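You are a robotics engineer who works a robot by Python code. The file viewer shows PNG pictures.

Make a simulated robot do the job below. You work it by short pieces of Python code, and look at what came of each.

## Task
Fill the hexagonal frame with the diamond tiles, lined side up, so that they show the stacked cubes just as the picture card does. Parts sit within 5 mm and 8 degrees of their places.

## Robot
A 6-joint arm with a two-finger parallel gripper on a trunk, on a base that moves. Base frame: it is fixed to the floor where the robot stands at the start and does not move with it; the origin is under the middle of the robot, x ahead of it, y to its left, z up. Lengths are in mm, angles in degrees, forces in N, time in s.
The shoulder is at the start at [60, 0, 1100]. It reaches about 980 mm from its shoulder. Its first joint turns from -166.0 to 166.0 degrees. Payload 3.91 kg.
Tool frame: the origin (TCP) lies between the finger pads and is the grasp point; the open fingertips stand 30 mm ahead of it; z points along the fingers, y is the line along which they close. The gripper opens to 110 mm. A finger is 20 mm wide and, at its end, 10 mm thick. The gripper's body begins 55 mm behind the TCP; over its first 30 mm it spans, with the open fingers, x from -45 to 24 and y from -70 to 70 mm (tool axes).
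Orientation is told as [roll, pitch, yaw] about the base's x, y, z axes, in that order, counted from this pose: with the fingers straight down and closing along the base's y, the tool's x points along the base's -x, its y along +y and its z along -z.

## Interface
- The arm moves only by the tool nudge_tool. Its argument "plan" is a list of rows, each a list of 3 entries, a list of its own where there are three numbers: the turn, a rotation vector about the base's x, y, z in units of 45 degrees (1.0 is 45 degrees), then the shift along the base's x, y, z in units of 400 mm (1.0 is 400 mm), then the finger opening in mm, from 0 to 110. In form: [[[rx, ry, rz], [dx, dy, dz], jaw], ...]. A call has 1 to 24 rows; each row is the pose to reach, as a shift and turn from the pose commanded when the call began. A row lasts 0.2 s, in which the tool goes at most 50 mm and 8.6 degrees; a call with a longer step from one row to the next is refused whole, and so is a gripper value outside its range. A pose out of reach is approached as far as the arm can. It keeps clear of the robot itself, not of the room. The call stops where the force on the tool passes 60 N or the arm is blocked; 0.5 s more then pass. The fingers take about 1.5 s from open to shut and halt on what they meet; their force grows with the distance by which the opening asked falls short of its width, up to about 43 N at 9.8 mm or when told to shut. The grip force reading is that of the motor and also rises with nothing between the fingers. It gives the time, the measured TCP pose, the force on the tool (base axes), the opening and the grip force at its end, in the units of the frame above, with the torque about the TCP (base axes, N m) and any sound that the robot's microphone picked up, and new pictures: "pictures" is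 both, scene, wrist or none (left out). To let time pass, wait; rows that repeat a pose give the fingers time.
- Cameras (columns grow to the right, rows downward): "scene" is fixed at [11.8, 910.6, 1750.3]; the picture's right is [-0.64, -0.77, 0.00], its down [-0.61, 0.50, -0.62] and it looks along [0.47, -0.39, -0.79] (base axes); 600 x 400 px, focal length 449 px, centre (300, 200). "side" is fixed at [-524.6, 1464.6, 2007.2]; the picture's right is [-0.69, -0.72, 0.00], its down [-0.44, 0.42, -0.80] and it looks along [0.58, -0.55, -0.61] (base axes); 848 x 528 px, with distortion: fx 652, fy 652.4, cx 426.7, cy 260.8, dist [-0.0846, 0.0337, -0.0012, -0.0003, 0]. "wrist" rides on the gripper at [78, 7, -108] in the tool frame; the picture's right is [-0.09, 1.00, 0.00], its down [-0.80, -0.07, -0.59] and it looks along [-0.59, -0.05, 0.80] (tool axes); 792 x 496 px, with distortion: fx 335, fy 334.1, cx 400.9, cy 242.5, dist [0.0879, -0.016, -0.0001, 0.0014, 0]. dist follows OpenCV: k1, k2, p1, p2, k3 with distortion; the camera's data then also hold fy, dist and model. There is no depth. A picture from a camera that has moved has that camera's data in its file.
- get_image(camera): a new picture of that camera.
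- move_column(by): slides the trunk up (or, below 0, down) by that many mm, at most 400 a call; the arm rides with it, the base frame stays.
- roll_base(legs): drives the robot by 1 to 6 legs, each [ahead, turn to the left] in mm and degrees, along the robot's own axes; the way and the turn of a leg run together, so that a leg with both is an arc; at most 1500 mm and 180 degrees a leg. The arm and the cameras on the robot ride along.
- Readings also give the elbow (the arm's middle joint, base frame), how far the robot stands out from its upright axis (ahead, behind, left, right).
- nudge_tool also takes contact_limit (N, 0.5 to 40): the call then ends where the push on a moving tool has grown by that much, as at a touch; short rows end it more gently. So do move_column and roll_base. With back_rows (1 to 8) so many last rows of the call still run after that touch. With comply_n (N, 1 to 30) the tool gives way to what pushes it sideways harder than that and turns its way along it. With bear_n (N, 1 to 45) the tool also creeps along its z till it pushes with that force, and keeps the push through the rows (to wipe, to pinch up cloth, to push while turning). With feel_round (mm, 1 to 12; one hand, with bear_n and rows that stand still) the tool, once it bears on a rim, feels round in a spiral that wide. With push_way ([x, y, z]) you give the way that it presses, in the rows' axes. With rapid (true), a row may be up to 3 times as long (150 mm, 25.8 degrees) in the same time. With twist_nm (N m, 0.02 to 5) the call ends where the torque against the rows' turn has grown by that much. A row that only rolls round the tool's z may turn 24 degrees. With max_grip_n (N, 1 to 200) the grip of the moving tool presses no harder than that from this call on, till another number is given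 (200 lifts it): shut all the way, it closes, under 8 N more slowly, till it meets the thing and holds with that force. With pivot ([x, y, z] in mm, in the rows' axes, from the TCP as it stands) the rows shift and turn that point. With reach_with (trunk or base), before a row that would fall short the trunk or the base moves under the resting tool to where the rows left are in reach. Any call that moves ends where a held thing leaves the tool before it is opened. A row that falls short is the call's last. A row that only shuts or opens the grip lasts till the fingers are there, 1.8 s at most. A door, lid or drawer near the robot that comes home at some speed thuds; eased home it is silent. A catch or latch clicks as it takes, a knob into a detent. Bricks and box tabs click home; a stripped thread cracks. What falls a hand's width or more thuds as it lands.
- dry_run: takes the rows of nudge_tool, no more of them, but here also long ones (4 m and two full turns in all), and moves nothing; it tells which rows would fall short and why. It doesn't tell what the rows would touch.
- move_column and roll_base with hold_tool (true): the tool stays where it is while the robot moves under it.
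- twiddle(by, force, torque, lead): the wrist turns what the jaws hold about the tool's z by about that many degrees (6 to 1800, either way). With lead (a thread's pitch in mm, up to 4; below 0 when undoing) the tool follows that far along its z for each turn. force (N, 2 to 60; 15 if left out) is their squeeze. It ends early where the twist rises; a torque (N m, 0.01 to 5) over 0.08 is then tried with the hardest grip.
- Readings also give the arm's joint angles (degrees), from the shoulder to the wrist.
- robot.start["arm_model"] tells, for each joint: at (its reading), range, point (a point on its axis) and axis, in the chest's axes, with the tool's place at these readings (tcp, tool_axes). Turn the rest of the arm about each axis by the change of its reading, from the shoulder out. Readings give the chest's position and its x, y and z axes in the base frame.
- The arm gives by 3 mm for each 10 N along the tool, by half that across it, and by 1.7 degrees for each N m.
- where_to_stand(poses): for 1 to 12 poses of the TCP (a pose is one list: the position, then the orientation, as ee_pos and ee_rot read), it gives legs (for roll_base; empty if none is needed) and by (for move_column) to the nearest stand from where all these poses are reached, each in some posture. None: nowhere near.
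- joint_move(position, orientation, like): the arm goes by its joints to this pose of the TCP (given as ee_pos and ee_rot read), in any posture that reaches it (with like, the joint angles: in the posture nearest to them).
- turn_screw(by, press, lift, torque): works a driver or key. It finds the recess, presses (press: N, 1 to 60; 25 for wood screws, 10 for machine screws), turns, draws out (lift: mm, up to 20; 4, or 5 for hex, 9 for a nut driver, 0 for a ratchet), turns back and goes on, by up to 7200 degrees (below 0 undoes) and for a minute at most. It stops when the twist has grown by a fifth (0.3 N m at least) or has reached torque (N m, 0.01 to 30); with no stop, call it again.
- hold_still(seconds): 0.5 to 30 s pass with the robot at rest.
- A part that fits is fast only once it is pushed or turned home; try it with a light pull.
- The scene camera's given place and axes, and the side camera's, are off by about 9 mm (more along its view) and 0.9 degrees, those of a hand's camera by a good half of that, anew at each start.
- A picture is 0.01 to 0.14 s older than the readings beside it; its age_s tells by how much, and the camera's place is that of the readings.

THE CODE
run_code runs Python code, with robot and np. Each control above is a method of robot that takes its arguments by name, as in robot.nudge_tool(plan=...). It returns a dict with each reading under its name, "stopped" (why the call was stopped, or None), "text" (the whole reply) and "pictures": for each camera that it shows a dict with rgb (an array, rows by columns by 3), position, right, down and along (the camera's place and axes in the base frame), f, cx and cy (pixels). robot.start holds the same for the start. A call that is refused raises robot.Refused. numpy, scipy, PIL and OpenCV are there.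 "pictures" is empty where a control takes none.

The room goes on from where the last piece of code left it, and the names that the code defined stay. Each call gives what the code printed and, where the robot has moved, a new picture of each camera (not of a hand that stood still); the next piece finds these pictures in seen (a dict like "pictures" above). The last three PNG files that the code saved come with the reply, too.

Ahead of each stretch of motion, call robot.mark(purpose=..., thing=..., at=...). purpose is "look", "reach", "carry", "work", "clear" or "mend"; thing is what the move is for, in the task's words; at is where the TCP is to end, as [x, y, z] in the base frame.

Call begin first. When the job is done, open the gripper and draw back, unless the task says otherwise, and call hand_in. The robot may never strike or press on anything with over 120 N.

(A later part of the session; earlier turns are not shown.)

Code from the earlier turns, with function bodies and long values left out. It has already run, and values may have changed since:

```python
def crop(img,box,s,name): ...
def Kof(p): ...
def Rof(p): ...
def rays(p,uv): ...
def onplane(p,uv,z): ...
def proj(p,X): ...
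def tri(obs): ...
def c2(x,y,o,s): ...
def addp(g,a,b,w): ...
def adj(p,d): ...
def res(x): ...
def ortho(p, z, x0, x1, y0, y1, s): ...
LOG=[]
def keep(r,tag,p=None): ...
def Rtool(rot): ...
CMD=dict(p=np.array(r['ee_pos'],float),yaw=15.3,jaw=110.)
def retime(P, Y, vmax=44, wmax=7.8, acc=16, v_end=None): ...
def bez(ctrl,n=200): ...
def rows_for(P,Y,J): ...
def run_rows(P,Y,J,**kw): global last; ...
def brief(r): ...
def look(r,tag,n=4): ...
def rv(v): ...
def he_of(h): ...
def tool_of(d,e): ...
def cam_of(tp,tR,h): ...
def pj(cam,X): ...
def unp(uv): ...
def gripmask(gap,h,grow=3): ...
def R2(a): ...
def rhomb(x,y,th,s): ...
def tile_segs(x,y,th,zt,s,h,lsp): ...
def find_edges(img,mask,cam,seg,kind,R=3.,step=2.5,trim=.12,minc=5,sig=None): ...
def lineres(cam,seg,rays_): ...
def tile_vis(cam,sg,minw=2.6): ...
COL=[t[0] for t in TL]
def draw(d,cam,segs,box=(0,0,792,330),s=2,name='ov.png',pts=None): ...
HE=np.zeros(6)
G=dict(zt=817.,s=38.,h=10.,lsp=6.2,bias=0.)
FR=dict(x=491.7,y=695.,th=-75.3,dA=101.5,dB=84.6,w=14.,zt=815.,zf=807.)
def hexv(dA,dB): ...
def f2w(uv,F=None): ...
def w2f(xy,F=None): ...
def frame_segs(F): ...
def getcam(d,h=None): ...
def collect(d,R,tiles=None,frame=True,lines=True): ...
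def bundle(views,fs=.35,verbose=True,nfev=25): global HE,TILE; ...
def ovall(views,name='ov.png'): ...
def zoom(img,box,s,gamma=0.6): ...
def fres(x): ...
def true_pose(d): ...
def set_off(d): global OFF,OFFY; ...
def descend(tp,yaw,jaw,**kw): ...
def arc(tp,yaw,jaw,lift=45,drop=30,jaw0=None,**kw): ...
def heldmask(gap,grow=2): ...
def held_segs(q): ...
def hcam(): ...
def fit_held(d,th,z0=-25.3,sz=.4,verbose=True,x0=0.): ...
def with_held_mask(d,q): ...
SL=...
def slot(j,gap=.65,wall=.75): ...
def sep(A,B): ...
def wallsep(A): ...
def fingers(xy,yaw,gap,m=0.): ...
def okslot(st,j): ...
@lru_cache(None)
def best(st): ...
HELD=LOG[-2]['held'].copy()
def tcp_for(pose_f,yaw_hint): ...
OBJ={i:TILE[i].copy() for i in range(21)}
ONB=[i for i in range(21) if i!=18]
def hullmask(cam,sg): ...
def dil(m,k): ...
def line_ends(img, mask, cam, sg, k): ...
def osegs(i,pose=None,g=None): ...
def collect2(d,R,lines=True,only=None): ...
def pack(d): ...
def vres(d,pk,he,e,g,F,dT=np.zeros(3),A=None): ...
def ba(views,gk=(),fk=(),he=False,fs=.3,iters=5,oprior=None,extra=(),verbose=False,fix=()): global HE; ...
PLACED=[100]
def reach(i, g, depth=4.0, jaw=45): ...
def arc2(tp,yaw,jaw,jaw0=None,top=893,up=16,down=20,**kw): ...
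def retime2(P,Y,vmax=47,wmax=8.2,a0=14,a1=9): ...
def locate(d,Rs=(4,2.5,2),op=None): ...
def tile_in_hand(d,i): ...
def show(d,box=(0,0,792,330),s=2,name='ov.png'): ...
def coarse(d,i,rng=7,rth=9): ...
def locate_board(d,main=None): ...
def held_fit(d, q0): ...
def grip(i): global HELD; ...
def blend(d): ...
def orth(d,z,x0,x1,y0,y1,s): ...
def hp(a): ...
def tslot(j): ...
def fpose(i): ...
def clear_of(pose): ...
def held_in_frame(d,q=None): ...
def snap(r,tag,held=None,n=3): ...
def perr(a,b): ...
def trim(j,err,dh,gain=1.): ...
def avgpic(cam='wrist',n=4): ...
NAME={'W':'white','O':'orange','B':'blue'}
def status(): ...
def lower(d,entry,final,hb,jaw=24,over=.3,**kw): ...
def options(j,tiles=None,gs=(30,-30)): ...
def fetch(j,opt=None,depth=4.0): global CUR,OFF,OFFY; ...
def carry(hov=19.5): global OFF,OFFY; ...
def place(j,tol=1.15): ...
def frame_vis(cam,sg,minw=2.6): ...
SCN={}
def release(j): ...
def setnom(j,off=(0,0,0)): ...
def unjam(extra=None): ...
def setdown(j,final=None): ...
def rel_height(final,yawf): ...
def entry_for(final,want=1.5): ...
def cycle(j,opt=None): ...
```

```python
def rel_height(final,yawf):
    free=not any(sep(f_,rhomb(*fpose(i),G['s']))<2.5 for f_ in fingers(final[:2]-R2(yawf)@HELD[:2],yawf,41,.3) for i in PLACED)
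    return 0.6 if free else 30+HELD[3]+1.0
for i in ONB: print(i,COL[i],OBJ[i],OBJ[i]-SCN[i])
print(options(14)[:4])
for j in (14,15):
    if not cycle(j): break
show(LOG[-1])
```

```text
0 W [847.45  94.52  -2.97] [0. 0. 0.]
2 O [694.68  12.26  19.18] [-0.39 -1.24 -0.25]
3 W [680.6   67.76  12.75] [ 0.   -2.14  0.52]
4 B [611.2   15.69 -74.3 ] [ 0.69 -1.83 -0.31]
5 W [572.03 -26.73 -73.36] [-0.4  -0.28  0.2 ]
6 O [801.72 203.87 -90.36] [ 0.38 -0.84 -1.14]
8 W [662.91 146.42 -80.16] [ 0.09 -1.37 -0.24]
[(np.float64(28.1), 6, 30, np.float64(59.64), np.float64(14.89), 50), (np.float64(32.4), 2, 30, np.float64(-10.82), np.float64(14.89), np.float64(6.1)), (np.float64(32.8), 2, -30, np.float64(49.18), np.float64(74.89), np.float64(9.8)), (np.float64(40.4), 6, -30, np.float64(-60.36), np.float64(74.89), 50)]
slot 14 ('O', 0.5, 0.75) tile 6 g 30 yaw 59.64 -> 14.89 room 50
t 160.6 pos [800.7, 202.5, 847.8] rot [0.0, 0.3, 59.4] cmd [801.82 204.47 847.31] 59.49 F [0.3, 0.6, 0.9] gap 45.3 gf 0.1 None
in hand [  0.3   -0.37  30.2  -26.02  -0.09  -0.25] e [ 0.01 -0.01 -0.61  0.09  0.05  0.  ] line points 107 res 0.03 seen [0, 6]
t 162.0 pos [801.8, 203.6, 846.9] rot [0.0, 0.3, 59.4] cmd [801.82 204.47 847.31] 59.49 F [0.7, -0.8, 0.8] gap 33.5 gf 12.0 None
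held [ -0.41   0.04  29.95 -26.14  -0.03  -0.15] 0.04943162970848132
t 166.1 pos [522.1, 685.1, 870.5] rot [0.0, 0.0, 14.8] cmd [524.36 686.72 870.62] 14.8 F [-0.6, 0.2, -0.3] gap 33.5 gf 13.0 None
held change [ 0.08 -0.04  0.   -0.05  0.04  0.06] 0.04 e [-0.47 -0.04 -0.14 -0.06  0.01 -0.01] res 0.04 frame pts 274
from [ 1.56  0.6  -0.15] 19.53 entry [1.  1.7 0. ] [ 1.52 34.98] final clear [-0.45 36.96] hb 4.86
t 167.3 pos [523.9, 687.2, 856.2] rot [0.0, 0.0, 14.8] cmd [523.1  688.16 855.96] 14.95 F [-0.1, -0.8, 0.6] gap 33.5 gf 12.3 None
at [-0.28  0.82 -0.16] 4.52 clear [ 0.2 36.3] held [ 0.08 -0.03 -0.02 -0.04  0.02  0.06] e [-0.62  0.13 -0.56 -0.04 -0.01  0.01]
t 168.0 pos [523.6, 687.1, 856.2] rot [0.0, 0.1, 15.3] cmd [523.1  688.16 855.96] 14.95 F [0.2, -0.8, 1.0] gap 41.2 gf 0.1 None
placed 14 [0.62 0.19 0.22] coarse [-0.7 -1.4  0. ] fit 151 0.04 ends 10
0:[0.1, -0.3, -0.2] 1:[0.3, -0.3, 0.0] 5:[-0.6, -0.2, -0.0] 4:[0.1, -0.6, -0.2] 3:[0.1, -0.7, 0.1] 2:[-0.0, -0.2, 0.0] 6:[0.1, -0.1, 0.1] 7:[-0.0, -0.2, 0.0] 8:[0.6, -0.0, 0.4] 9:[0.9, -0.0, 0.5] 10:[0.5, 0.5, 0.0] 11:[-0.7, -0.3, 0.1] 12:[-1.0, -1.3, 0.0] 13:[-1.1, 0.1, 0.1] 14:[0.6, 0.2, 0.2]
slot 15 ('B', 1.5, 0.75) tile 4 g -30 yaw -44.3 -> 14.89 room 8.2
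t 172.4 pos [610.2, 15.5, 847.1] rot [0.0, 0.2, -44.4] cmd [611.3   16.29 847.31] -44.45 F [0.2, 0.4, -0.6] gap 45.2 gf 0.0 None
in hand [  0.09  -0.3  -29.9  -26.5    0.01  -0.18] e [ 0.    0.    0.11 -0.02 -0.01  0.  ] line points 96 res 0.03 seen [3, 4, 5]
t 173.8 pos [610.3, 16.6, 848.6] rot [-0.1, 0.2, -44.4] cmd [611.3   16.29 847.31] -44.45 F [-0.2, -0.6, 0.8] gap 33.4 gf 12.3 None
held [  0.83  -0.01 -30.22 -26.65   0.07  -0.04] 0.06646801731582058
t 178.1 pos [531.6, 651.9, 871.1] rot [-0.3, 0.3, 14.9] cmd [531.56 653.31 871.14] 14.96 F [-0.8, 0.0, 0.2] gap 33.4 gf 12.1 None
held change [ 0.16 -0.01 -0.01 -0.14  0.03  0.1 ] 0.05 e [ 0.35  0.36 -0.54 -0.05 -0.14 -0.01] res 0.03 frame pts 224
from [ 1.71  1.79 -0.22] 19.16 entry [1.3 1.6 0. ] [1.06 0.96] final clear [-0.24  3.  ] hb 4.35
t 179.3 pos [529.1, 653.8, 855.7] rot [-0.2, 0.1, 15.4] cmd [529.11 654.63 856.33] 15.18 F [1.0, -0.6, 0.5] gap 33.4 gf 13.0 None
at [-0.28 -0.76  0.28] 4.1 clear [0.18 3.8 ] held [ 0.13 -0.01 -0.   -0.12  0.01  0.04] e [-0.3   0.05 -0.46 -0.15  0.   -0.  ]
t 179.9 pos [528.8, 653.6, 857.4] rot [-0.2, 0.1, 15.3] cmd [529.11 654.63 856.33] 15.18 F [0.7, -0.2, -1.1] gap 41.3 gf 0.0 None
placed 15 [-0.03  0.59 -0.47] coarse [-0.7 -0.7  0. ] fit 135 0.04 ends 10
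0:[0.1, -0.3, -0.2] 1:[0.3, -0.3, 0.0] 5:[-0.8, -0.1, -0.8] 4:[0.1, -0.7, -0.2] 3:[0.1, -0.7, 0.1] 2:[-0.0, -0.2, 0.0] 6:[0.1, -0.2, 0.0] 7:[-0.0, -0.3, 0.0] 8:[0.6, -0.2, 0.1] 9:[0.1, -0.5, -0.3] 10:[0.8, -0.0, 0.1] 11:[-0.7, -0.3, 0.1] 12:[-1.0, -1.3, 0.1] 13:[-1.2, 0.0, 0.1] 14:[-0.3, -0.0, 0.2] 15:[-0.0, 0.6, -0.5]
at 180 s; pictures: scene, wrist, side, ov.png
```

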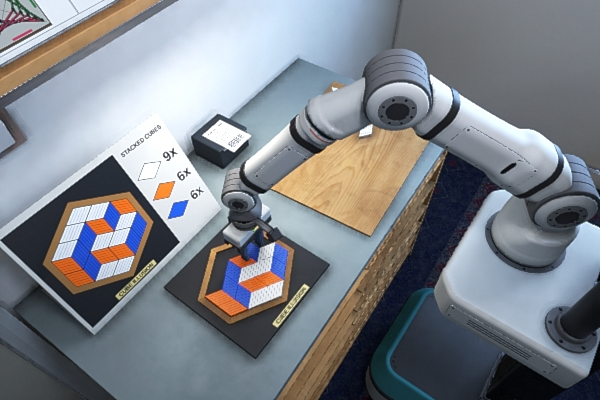

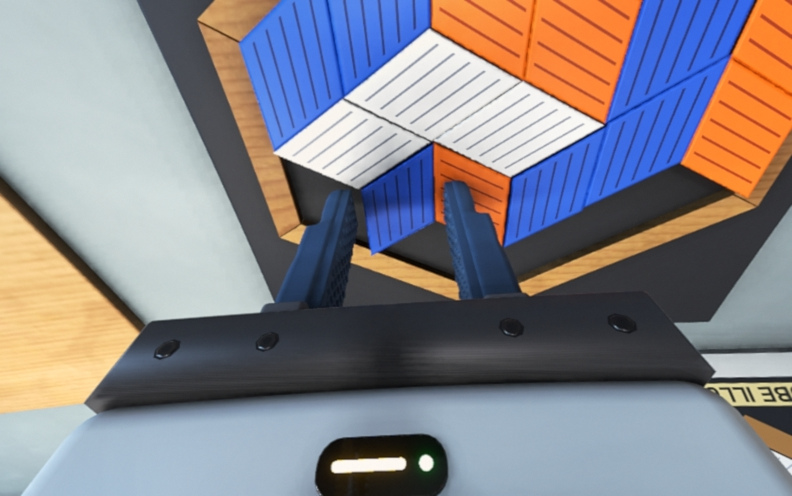

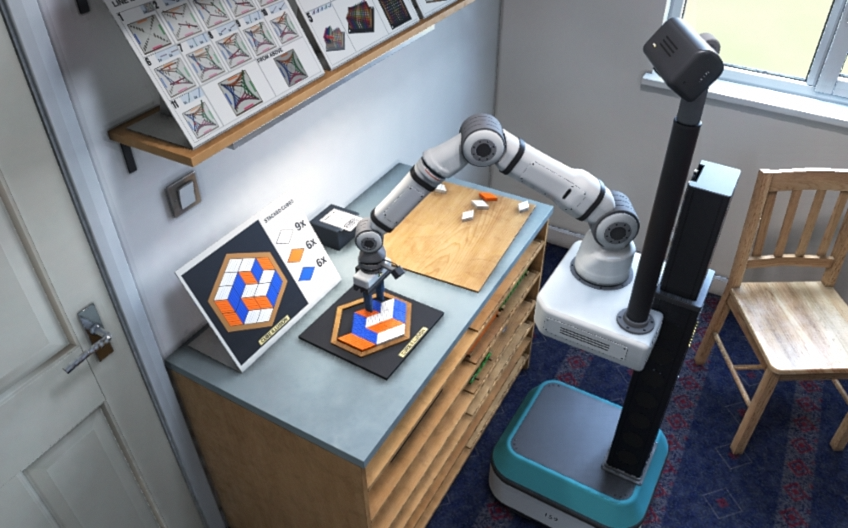

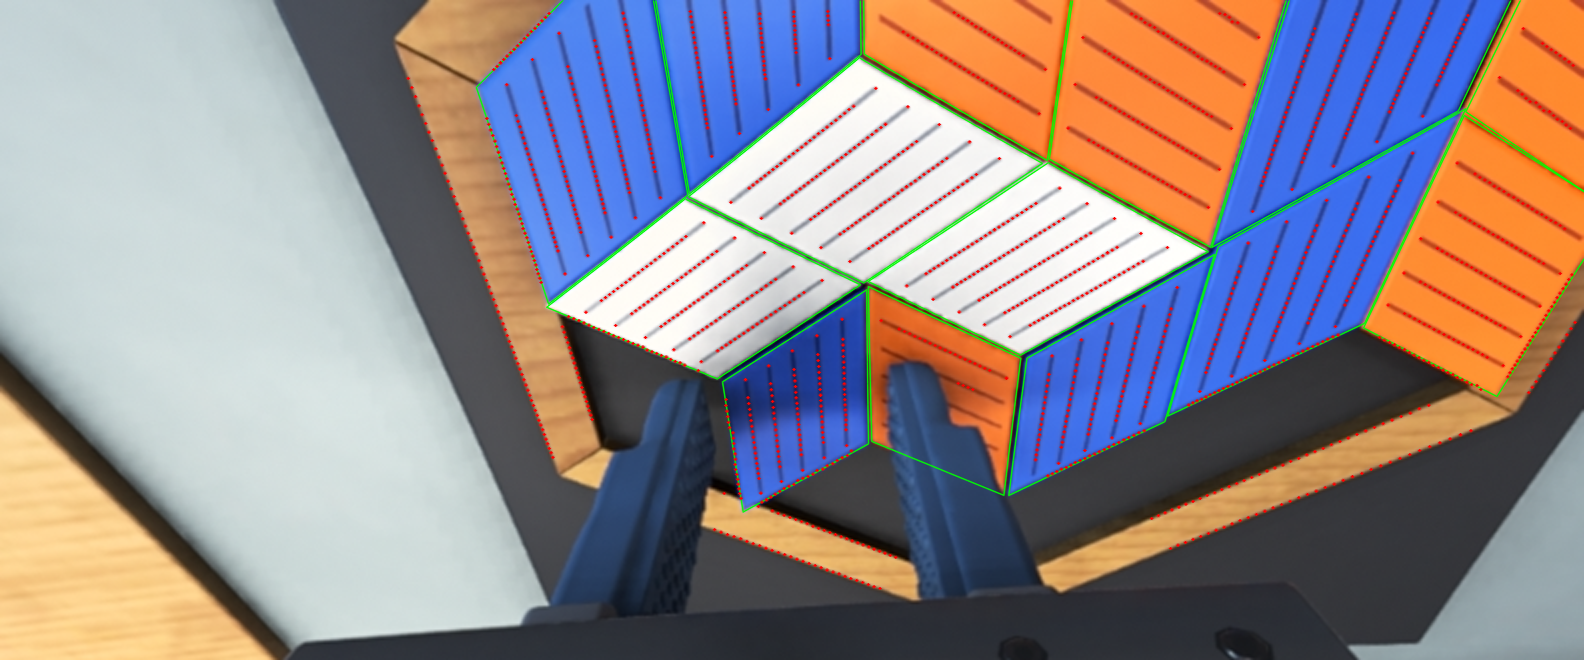

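```python
print(options(17)[:5]); print(OBJ[0],OBJ[0]-SCN[0])
o=[x for x in options(17,tiles=[3])][0]
if cycle(17,o):
    show(LOG[-1],name='ov0.png')
    print(options(16)[:3])
    fetch(16,depth=3.55); d=carry(); show(d); status()
    e,cl=entry_for(tslot(16)); print(e-tslot(16),cl,perr(held_in_frame(d)[0],e))
```

```text
[(np.float64(27.3), 8, 30, np.float64(69.84), np.float64(74.89), np.float64(41.0)), (np.float64(27.7), 8, -30, np.float64(-50.16), np.float64(-45.11), np.float64(43.7)), (np.float64(32.9), 3, -30, np.float64(42.8), np.float64(-45.11), np.float64(8.1)), (np.float64(33.3), 0, -30, np.float64(27.16), np.float64(-45.11), 50), (np.float64(33.3), 3, 30, np.float64(-17.2), np.float64(74.89), np.float64(8.5))]
[848.2   91.98  -2.84] [ 0.75 -2.54  0.14]
slot 17 ('W', -2, 1) tile 3 g -30 yaw 42.8 -> -45.11 room 8.1
t 184.1 pos [680.8, 67.1, 848.7] rot [0.0, 0.1, 42.5] cmd [680.31  68.89 847.31] 42.65 F [-0.3, 0.8, 0.4] gap 45.2 gf 0.0 None
in hand [  0.48   0.82 -29.7  -26.73  -0.01  -0.09] e [ 0.   -0.   -0.21  0.01 -0.   -0.  ] line points 96 res 0.06 seen [2, 3]
t 185.5 pos [680.6, 67.1, 848.2] rot [0.0, 0.1, 42.5] cmd [680.31  68.89 847.31] 42.65 F [-1.2, -0.2, -0.2] gap 33.0 gf 12.6 None
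held [  1.12  -0.04 -30.01 -26.48  -0.05  -0.05] 0.09700832871283642
t 190.2 pos [510.0, 775.0, 869.7] rot [-0.1, -0.2, -45.1] cmd [509.55 774.45 870.96] -45.25 F [0.0, -0.2, -0.2] gap 33.0 gf 12.9 None
held change [ 0.07  0.    0.02  0.15 -0.03 -0.03] 0.06 e [-0.36 -0.08 -0.19  0.06  0.05  0.01] res 0.04 frame pts 185
from [-0.9   1.09  0.  ] 19.08 entry [0.1 1.7 0. ] [1.5  1.35] final clear [0.08 2.13] hb 4.52
t 191.5 pos [508.0, 771.8, 856.4] rot [-0.1, -0.2, -45.1] cmd [508.44 773.24 856.41] -45.25 F [-0.1, 1.0, 0.7] gap 33.0 gf 13.3 None
at [ 0.63 -0.26 -0.02] 4.69 clear [0.34 2.76] held [ 0.05  0.01  0.02  0.16 -0.   -0.02] e [ 0.09  0.03 -0.62  0.07  0.01 -0.04]
t 192.1 pos [507.6, 771.8, 857.5] rot [-0.1, -0.2, -45.1] cmd [508.44 773.24 856.41] -45.25 F [-1.2, 0.3, -0.1] gap 41.2 gf 0.0 None
placed 17 [ 0.61 -0.28  0.01] coarse [-0.7  0.7  0. ] fit 138 0.05 ends 10
0:[0.0, -0.6, -0.1] 1:[0.2, -0.7, -0.1] 5:[-0.6, -0.1, -0.0] 4:[0.3, -0.7, -0.4] 3:[0.3, -0.9, -0.0] 2:[0.2, -0.5, -0.1] 6:[0.4, -0.2, -0.2] 7:[-0.1, -0.2, -0.1] 8:[1.0, -0.4, -0.5] 9:[0.6, -0.6, -0.5] 10:[0.8, -0.0, 0.1] 11:[-0.6, -0.2, -0.0] 12:[-0.7, -1.4, 0.0] 13:[-0.3, -0.7, 0.6] 14:[-0.3, -0.1, 0.2] 15:[-0.0, 0.6, -0.5] 17:[0.6, -0.3, 0.0]
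[(np.float64(32.4), 2, 30, np.float64(-10.82), np.float64(14.89), 50), (np.float64(34.8), 2, -30, np.float64(49.18), np.float64(74.89), 50), (np.float64(57.7), 2, -30, np.float64(-130.82), np.float64(74.89), 50)]
slot 16 ('O', 2.5, 0.75) tile 2 g 30 yaw -10.82 -> 14.89 room 50
t 197.2 pos [694.8, 11.1, 847.4] rot [-0.1, 0.1, -11.0] cmd [694.84  12.69 847.31] -10.97 F [-0.1, 0.2, 1.4] gap 45.5 gf 0.2 None
in hand [  0.93  -0.02  30.25 -26.7    0.1   -0.08] e [-0.   -0.    0.21 -0.   -0.02 -0.  ] line points 107 res 0.02 seen [2]
t 198.5 pos [694.0, 11.1, 847.8] rot [-0.1, 0.2, -11.0] cmd [694.84  12.69 847.31] -10.97 F [-0.4, -0.5, 0.2] gap 33.6 gf 11.3 None
held [  0.84  -0.11  30.09 -26.53   0.01  -0.29] 0.0620766683928363
t 202.7 pos [538.9, 620.3, 871.2] rot [-0.1, -0.1, 14.5] cmd [539.43 620.56 871.01] 14.66 F [-0.3, -0.8, 0.6] gap 33.6 gf 11.9 None
held change [-0.    0.03  0.05  0.08 -0.   -0.08] 0.04 e [-0.2   0.16 -0.83  0.   -0.03  0.02] res 0.04 frame pts 138
0:[0.0, -0.6, -0.1] 1:[0.2, -0.7, -0.1] 5:[-0.6, -0.1, -0.0] 4:[0.0, -0.7, -0.2] 3:[0.0, -0.8, 0.0] 2:[-0.1, -0.3, -0.0] 6:[-0.0, -0.3, -0.1] 7:[-0.1, -0.5, -0.0] 8:[0.5, -0.3, 0.1] 9:[-0.0, -0.6, -0.2] 10:[0.8, -0.1, 0.0] 11:[-0.9, -0.3, 0.0] 12:[-1.0, -1.3, 0.1] 13:[-0.8, -0.7, 0.8] 14:[-0.3, -0.1, 0.2] 15:[-0.1, 0.5, -0.5] 17:[0.3, -0.3, 0.2]
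[0.9 0.7 0. ] (np.float64(1.1634960538899577), np.float64(1.0072589053911543)) [-0.13 -0.17 -0.29]
at 203 s; pictures: scene, wrist, side, ov0.png, ov.png
```

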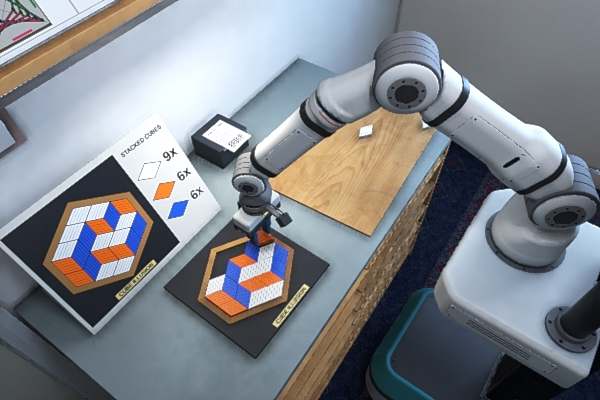

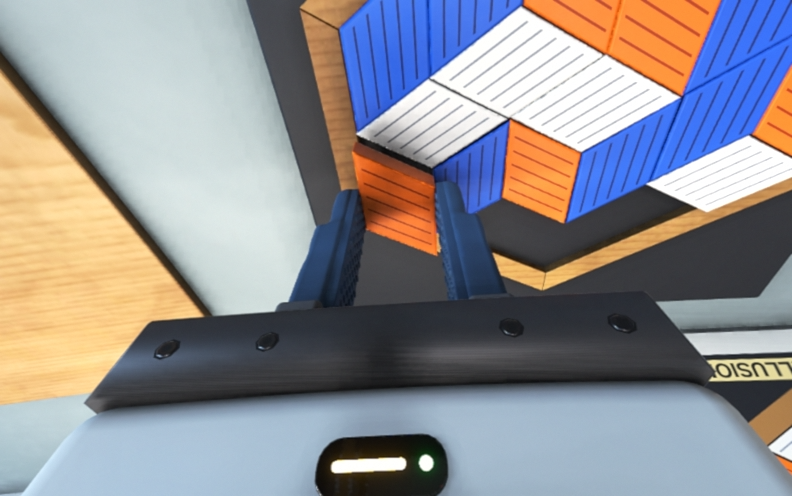

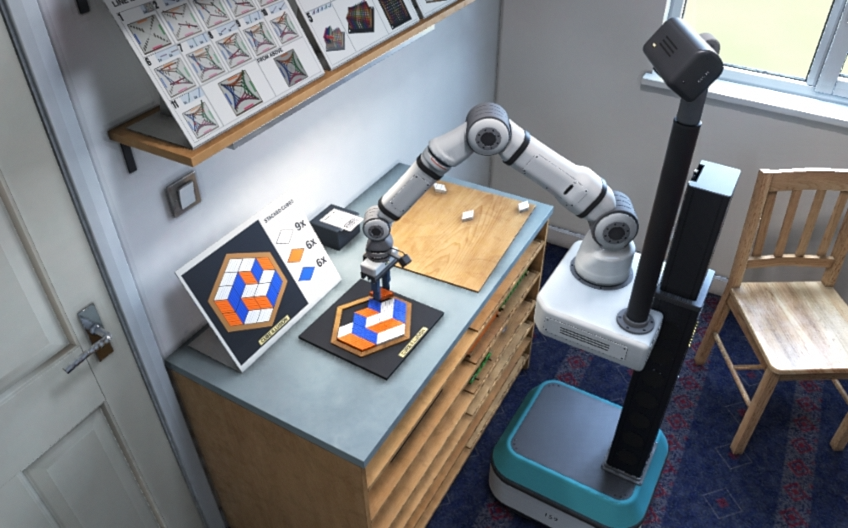

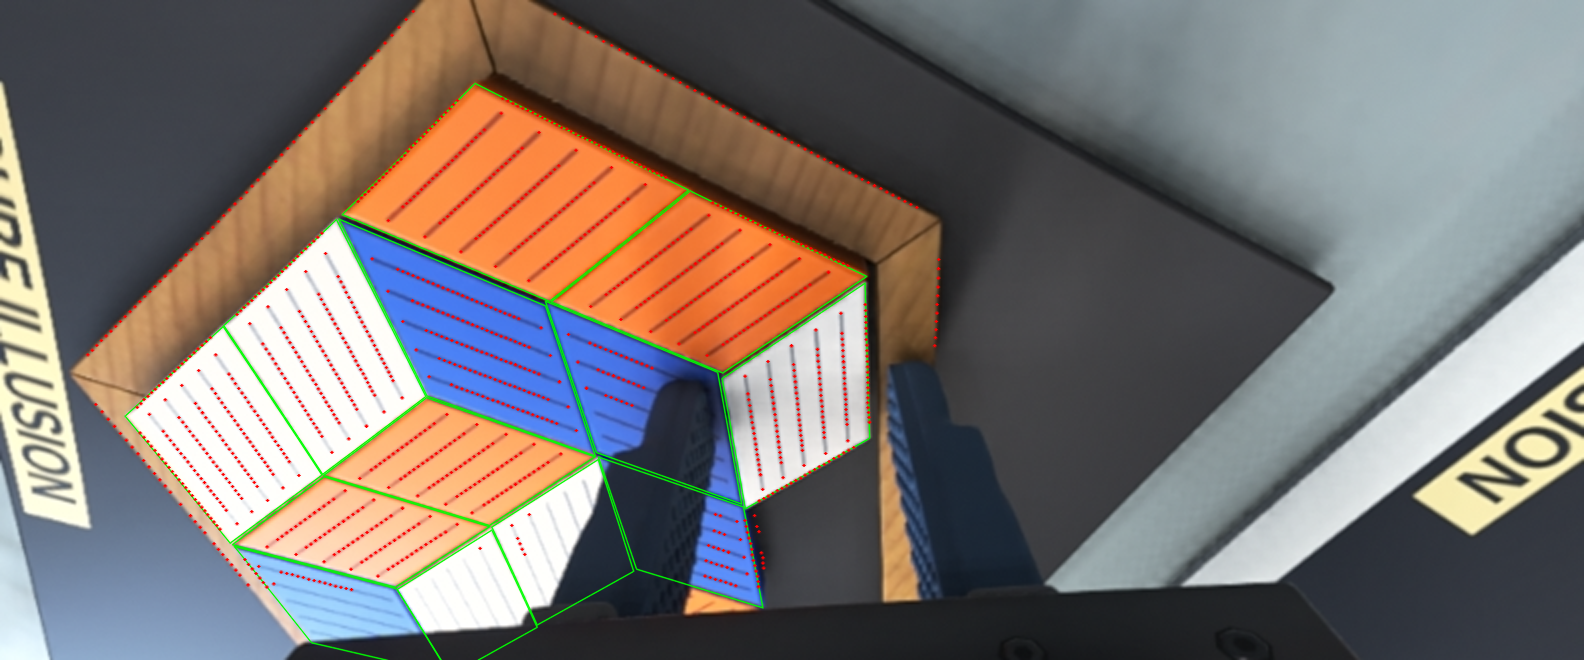

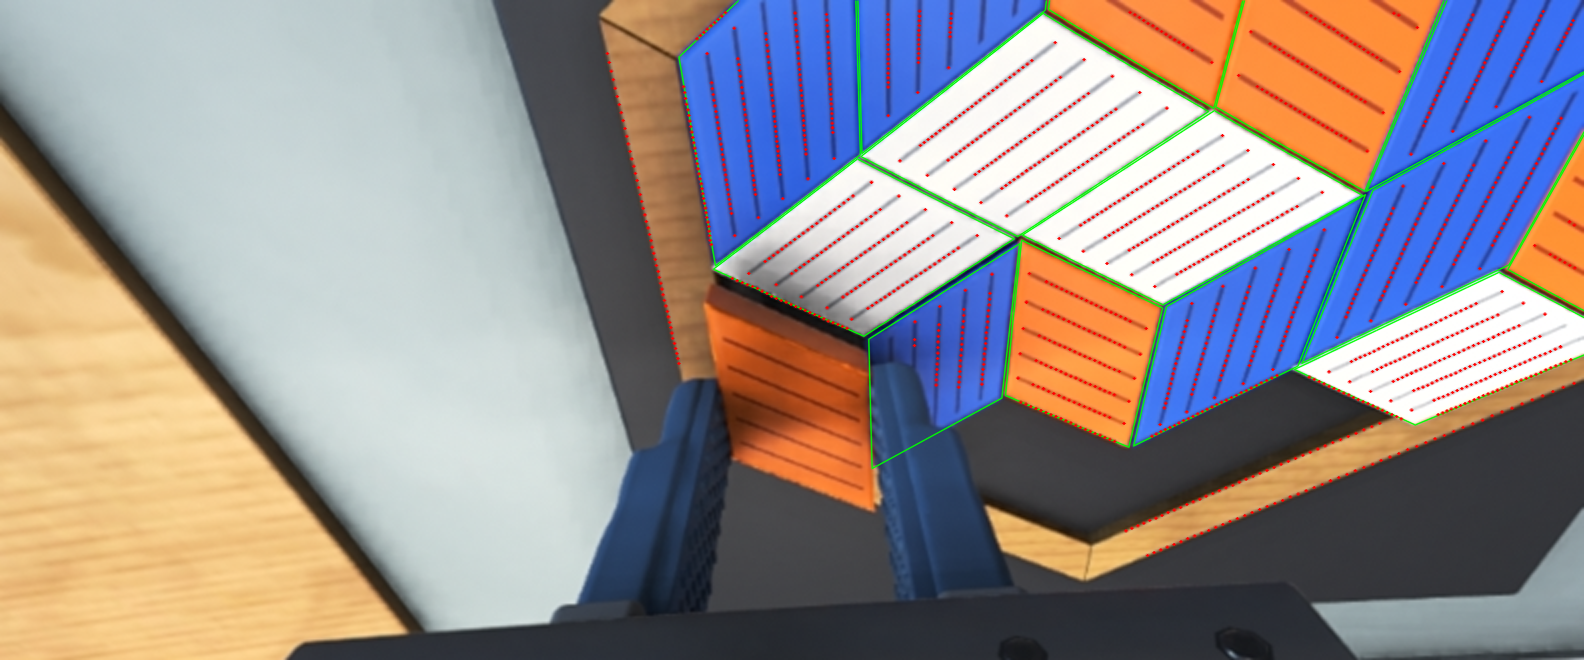

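```python
def place(j,tol=1.15,final=None):
    err,dh,r=setdown(j,final); F=np.array(r['ft_force']); cur,_=held_in_frame(LOG[-1],LOG[-1]['held'])
    if np.hypot(*err[:2])>tol or abs(err[2])>1.2 or dh>1.3 or np.linalg.norm(F)>4 or clear_of(cur)[1]<.35:
        print('CHECK before release'); show(LOG[-1]); return False
    d=release(j); status(); return True
if place(16,final=tslot(16)+[.55,.4,0]):
    show(LOG[-1],box=(200,0,600,310),s=3,name='ov0.png')
    print(options(18)[:5])
    cycle(18); show(LOG[-1])
```

```text
from [ 0.22  0.13 -0.29] 18.95 entry [0.3 0.3 0. ] [1.11 1.06] final clear [0.77 1.36] hb 4.47
t 203.8 pos [538.8, 621.3, 856.6] rot [0.1, -0.1, 15.0] cmd [539.14 620.8  856.54] 14.94 F [0.6, -0.5, -0.8] gap 33.6 gf 12.2 None
at [-0.54 -0.1   0.32] 4.89 clear [0.25 1.74] held [-0.01  0.05  0.09  0.11  0.03 -0.1 ] e [-0.37  0.23 -0.47 -0.14 -0.07  0.04]
t 204.6 pos [538.4, 620.4, 856.1] rot [0.0, -0.1, 15.0] cmd [539.14 620.8  856.54] 14.94 F [0.9, -0.3, 0.0] gap 41.5 gf 0.1 None
placed 16 [ 0.44 -0.53  0.02] coarse [-0.7  0.   0. ] fit 150 0.04 ends 10
0:[0.0, -0.6, -0.1] 1:[0.2, -0.7, -0.1] 5:[-0.6, -0.1, -0.0] 4:[0.1, -0.7, -0.2] 3:[0.1, -0.8, -0.1] 2:[0.0, -0.3, 0.2] 6:[0.0, -0.3, 0.0] 7:[-0.1, -0.3, 0.0] 8:[0.3, -0.3, 0.1] 9:[0.0, -0.5, -0.2] 10:[0.1, -0.4, 0.1] 11:[-0.9, -0.3, 0.0] 12:[-1.0, -1.3, 0.1] 13:[-0.7, -0.6, 0.8] 14:[-0.3, -0.1, 0.2] 15:[-0.1, 0.5, -0.3] 17:[0.3, -0.3, 0.2] 16:[0.4, -0.5, 0.0]
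[(np.float64(25.8), 8, 30, np.float64(69.84), np.float64(74.89), 50), (np.float64(26.2), 8, -30, np.float64(-50.16), np.float64(-45.11), 50), (np.float64(31.8), 0, -30, np.float64(27.16), np.float64(-45.11), 50), (np.float64(32.6), 5, -30, np.float64(-43.4), np.float64(-45.11), 50), (np.float64(32.8), 5, 30, np.float64(76.6), np.float64(74.89), 50)]
slot 18 ('W', -1, 1.5) tile 8 g 30 yaw 69.84 -> 74.89 room 50
t 208.3 pos [663.5, 145.5, 846.3] rot [-0.1, 0.1, 69.6] cmd [663.01 147.02 847.31] 69.69 F [-0.5, 0.8, -0.9] gap 45.2 gf 0.1 None
in hand [  1.24   0.67  30.21 -26.1    0.1   -0.1 ] e [ 0.   -0.   -0.    0.   -0.01  0.  ] line points 107 res 0.03 seen [8]
t 209.8 pos [662.6, 145.7, 847.5] rot [0.0, 0.1, 69.6] cmd [663.01 147.02 847.31] 69.69 F [-0.1, -0.2, 0.9] gap 33.5 gf 12.4 None
held [  0.58   0.01  30.09 -26.14   0.15  -0.01] 0.047283573158975745
t 214.1 pos [539.0, 743.5, 870.2] rot [0.1, 0.1, 74.6] cmd [538.29 744.55 870.62] 74.66 F [0.5, -0.5, 0.8] gap 33.5 gf 12.8 None
held change [ 0.02 -0.03 -0.01 -0.01 -0.    0.02] 0.05 e [-0.42 -0.32 -0.52  0.01  0.02 -0.01] res 0.03 frame pts 167
from [ 0.39  0.93 -0.22] 19.03 entry [-0.1  1.3  0. ] [1.51 1.6 ] final clear [0.34 2.77] hb 4.86
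t 215.2 pos [538.7, 744.8, 855.6] rot [0.2, 0.1, 75.1] cmd [537.   744.59 856.45] 74.87 F [-0.3, -0.2, -1.0] gap 33.5 gf 12.7 None
at [-0.01  0.1   0.3 ] 5.12 clear [0.44 2.63] held [ 0.03 -0.02 -0.02 -0.02 -0.01  0.02] e [-0.37 -0.65 -0.09 -0.03 -0.01  0.02]
t 216.0 pos [537.6, 744.5, 855.4] rot [0.2, 0.1, 75.1] cmd [537.   744.59 856.45] 74.87 F [-0.1, 0.2, 0.1] gap 41.2 gf 0.0 None
placed 18 [ 0.24 -0.33  0.33] coarse [ 0.7  0.  -1.5] fit 150 0.04 ends 10
0:[0.0, -0.6, -0.1] 1:[0.2, -0.6, 0.0] 5:[-0.7, -0.2, 0.0] 4:[0.1, -0.7, -0.2] 3:[0.1, -0.8, 0.1] 2:[0.0, -0.3, 0.2] 6:[0.0, -0.3, 0.0] 7:[-0.1, -0.3, 0.0] 8:[0.3, -0.3, 0.1] 9:[0.1, -0.5, -0.2] 10:[0.1, -0.4, 0.1] 11:[-0.7, -0.4, -0.0] 12:[-0.9, -1.3, 0.1] 13:[-0.6, -0.8, 0.4] 14:[-0.2, -0.2, 0.2] 15:[-0.2, -0.4, -0.5] 17:[0.4, -0.3, 0.2] 16:[0.4, -0.5, 0.0] 18:[0.2, -0.3, 0.3]
at 216 s; pictures: scene, wrist, side, ov0.png, ov.png
```

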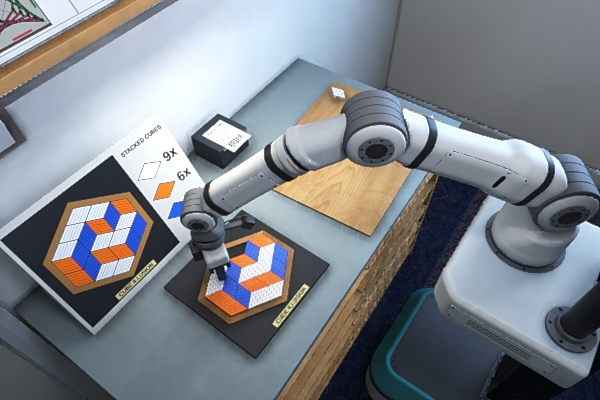

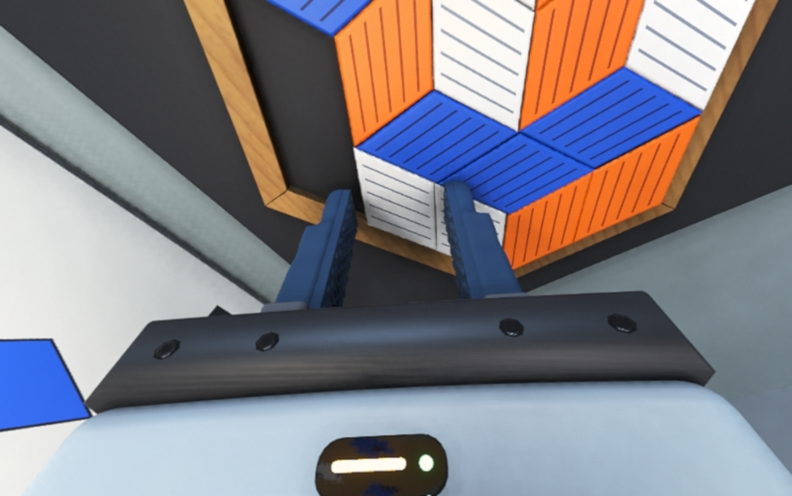

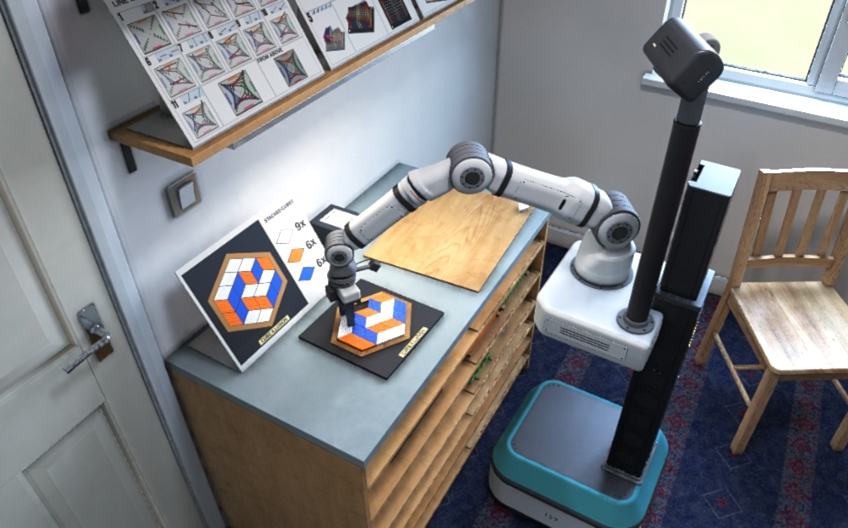

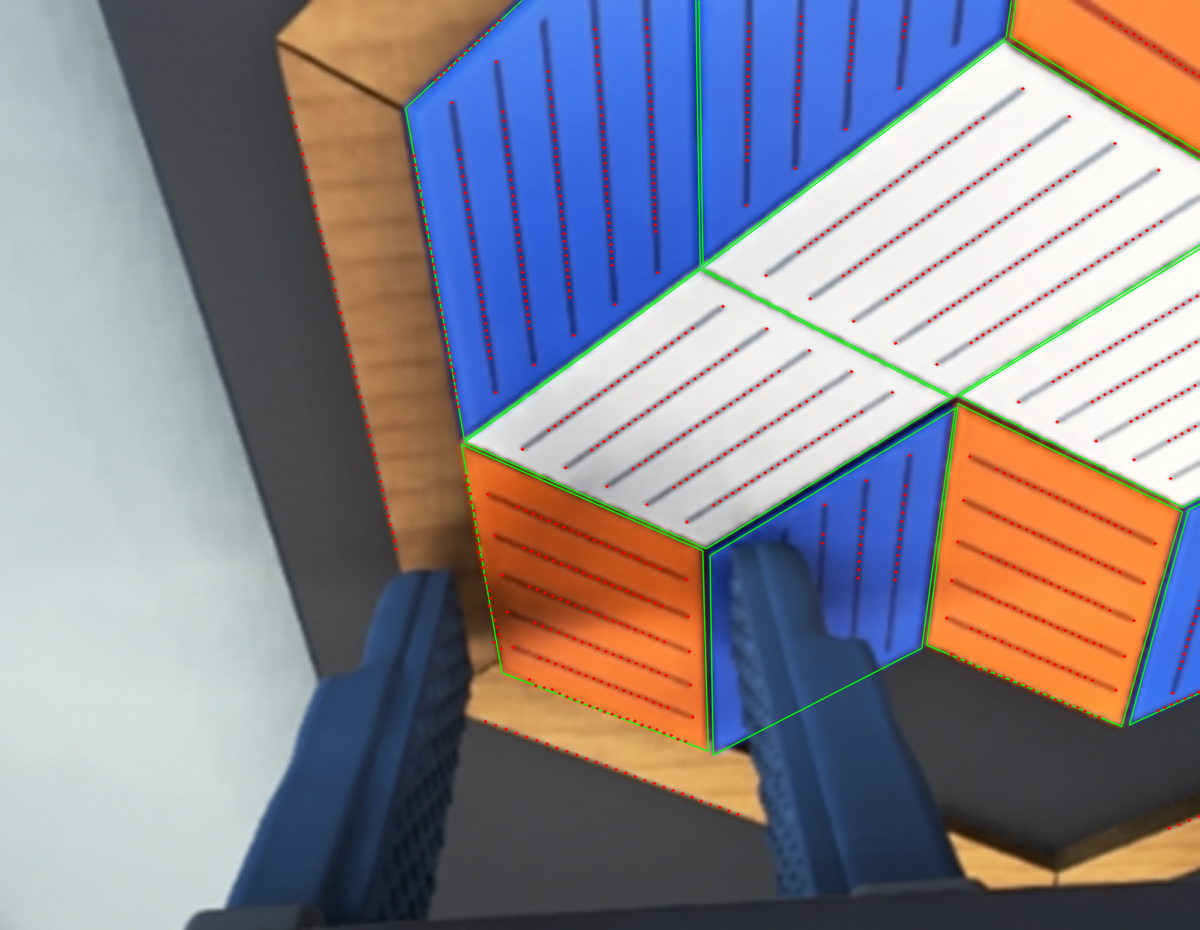

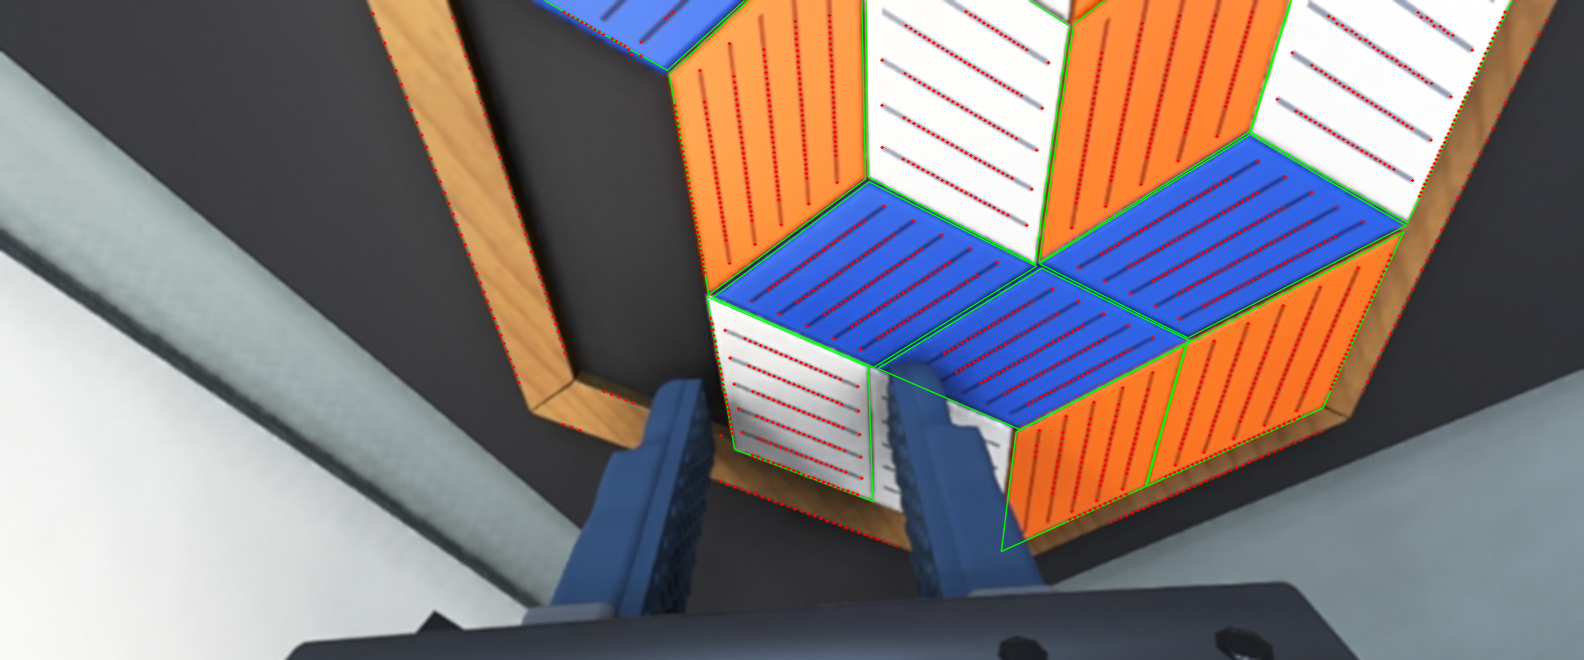

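```python
print(options(19,tiles=[0])[:3]); o=options(19,tiles=[0])[0]
rr=robot.dry_run(plan=rows_for([CMD['p']+[0,0,40],np.r_[OBJ[0][:2],893],np.r_[OBJ[0][:2],847]],[CMD['yaw'],o[3],o[3]],[45]*3)); print(rr['text'])
```

```text
[(np.float64(34.1), 0, -30, np.float64(27.16), np.float64(-45.11), 50), (np.float64(39.4), 0, 30, np.float64(-32.84), np.float64(74.89), 50), (np.float64(40.0), 0, -30, np.float64(27.16), np.float64(134.89), 50)]
every row is in reach
at 216 s; pictures: scene, wrist, side
```

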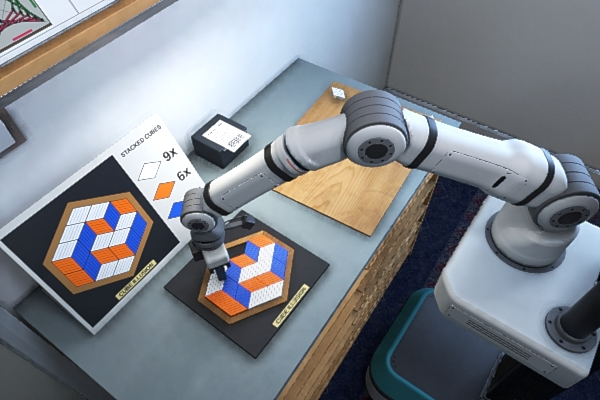

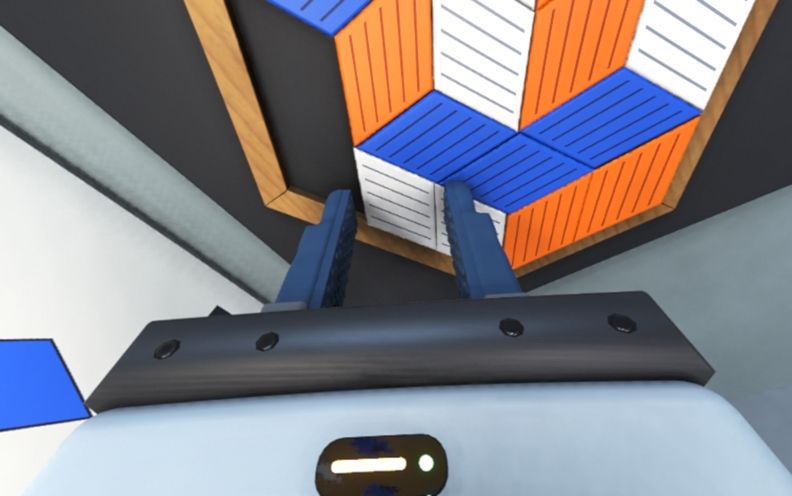

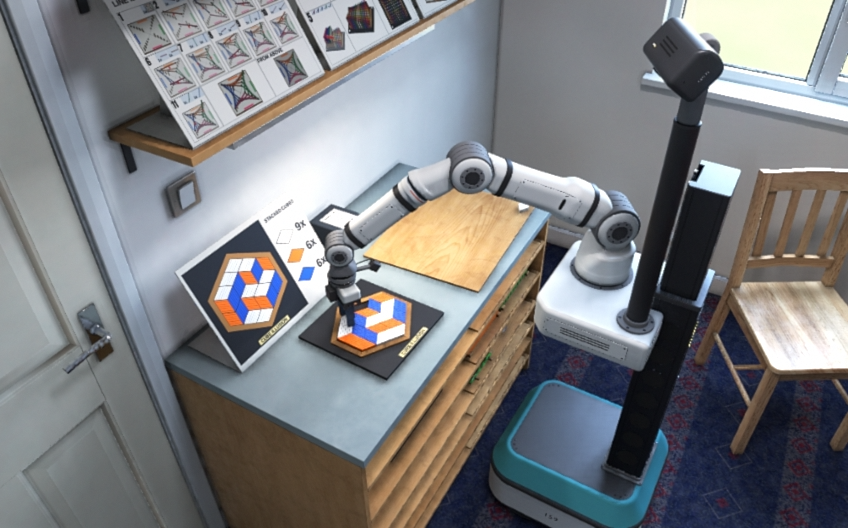

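```python
if cycle(19,o):
    show(LOG[-1],name='ov0.png')
    print(options(20)[:3])
    fetch(20,depth=3.55); d=carry(); show(d); status()
    e,cl=entry_for(tslot(20)); print(e-tslot(20),cl,perr(held_in_frame(d)[0],e))
```

```text
slot 19 ('W', 1, 1.5) tile 0 g -30 yaw 27.16 -> -45.11 room 50
t 220.8 pos [848.4, 90.9, 848.0] rot [0.0, 0.2, 27.1] cmd [848.3   92.58 847.31] 27.01 F [-0.2, 0.3, 0.1] gap 45.0 gf 0.1 None
in hand [  0.32  -0.27 -30.04 -26.2   -0.01  -0.21] e [ 0.01 -0.   -0.5   0.    0.02  0.  ] line points 96 res 0.05 seen [0]
t 222.5 pos [848.4, 91.1, 847.8] rot [0.0, 0.3, 27.1] cmd [848.3   92.58 847.31] 27.01 F [0.6, 0.2, -0.8] gap 33.5 gf 12.5 None
held [  0.24  -0.04 -30.08 -25.77  -0.06  -0.32] 0.09770309167272437
t 226.9 pos [554.9, 677.3, 870.6] rot [0.0, 0.2, -45.0] cmd [555.67 678.78 870.26] -45.17 F [0.4, 0.2, -0.3] gap 33.5 gf 12.0 None
held change [-0.02  0.01  0.02  0.21 -0.04 -0.04] 0.06 e [-0.33 -0.24 -1.01 -0.07 -0.12 -0.07] res 0.03 frame pts 144
from [ 0.74  0.31 -0.04] 18.81 entry [-0.3  1.4  0. ] [1.52 1.71] final clear [0.16 2.77] hb 5.23
t 228.1 pos [555.2, 678.7, 856.2] rot [0.1, 0.2, -45.0] cmd [554.91 679.28 856.67] -45.13 F [0.0, 0.1, 0.3] gap 33.5 gf 12.6 None
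at [-0.55 -0.28  0.03] 5.78 clear [0.27 3.27] held [-0.04  0.01  0.02  0.22 -0.02 -0.06] e [-0.85 -0.01 -0.39 -0.1  -0.09 -0.  ]
t 228.7 pos [555.2, 678.8, 855.9] rot [0.0, 0.2, -45.0] cmd [554.91 679.28 856.67] -45.13 F [0.2, 0.3, 0.6] gap 41.5 gf 0.0 None
placed 19 [-0.76 -0.31  0.04] coarse [0. 0. 0.] fit 139 0.05 ends 10
0:[-0.1, -1.4, 2.3] 1:[0.2, -0.6, 0.0] 5:[-0.7, -0.2, 0.0] 4:[0.1, -0.7, -0.2] 3:[0.3, -0.9, 0.0] 2:[0.1, -0.4, -0.1] 6:[0.3, -0.4, 0.0] 7:[0.2, -0.4, 0.1] 8:[0.5, -0.5, 0.0] 9:[0.3, -0.6, -0.2] 10:[0.4, -0.6, -0.0] 11:[-0.7, -0.4, -0.0] 12:[-0.9, -1.3, 0.1] 13:[-0.4, -0.9, 0.2] 14:[-0.0, -0.6, 0.2] 15:[0.1, 0.2, -0.1] 17:[0.4, -0.3, 0.2] 16:[0.2, -0.5, 0.2] 18:[0.1, -0.6, -0.2] 19:[-0.8, -0.3, 0.0]
[(np.float64(31.0), 5, -30, np.float64(-43.4), np.float64(-45.11), 50), (np.float64(38.1), 5, 30, np.float64(76.6), np.float64(74.89), 50), (np.float64(50.0), 5, 30, np.float64(-103.4), np.float64(74.89), 50)]
slot 20 ('W', 0, 2) tile 5 g -30 yaw -43.4 -> -45.11 room 50
t 233.2 pos [570.8, -27.5, 846.6] rot [-0.2, 0.2, -43.5] cmd [571.57 -26.61 847.31] -43.55 F [-0.2, -0.1, 0.6] gap 45.2 gf 0.0 None
in hand [  0.55  -0.13 -30.11 -26.34   0.21  -0.19] e [ 0.   -0.    0.13 -0.01 -0.    0.  ] line points 96 res 0.05 seen [5]
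t 234.8 pos [570.6, -27.8, 846.4] rot [-0.2, 0.2, -43.5] cmd [571.57 -26.61 847.31] -43.55 F [-0.8, -0.5, 0.3] gap 33.4 gf 13.1 None
held [  0.29  -0.05 -30.12 -26.07   0.21  -0.24] 0.07308317402445676
t 239.7 pos [566.4, 717.2, 869.7] rot [-0.3, -0.1, -45.1] cmd [565.75 717.6  870.56] -45.14 F [1.0, 0.3, 0.4] gap 33.4 gf 11.9 None
held change [ 0.07  0.    0.05  0.09 -0.01  0.01] 0.05 e [-0.14  0.27 -0.49  0.02 -0.01 -0.  ] res 0.03 frame pts 98
0:[0.0, -0.5, 0.2] 1:[0.2, -0.6, -0.0] 5:[-0.7, -0.2, 0.0] 4:[0.1, -0.7, -0.2] 3:[0.2, -0.9, 0.1] 2:[0.1, -0.4, -0.0] 6:[0.2, -0.4, -0.0] 7:[0.2, -0.4, -0.1] 8:[0.5, -0.5, -0.0] 9:[0.2, -0.7, -0.3] 10:[0.4, -0.6, -0.1] 11:[-0.7, -0.4, -0.0] 12:[-0.8, -1.3, 0.1] 13:[-0.4, -0.9, 0.1] 14:[-0.0, -0.6, 0.1] 15:[0.1, 0.3, -0.1] 17:[0.4, -0.4, -0.1] 16:[0.5, -0.7, -0.1] 18:[0.2, -0.6, -0.2] 19:[-0.8, -0.3, 0.0]
[-0.5  1.1  0. ] (np.float64(1.5336985585199443), np.float64(1.571725328739916)) [-0.    0.01 -0.11]
at 240 s; pictures: scene, wrist, side, ov0.png, ov.png
```

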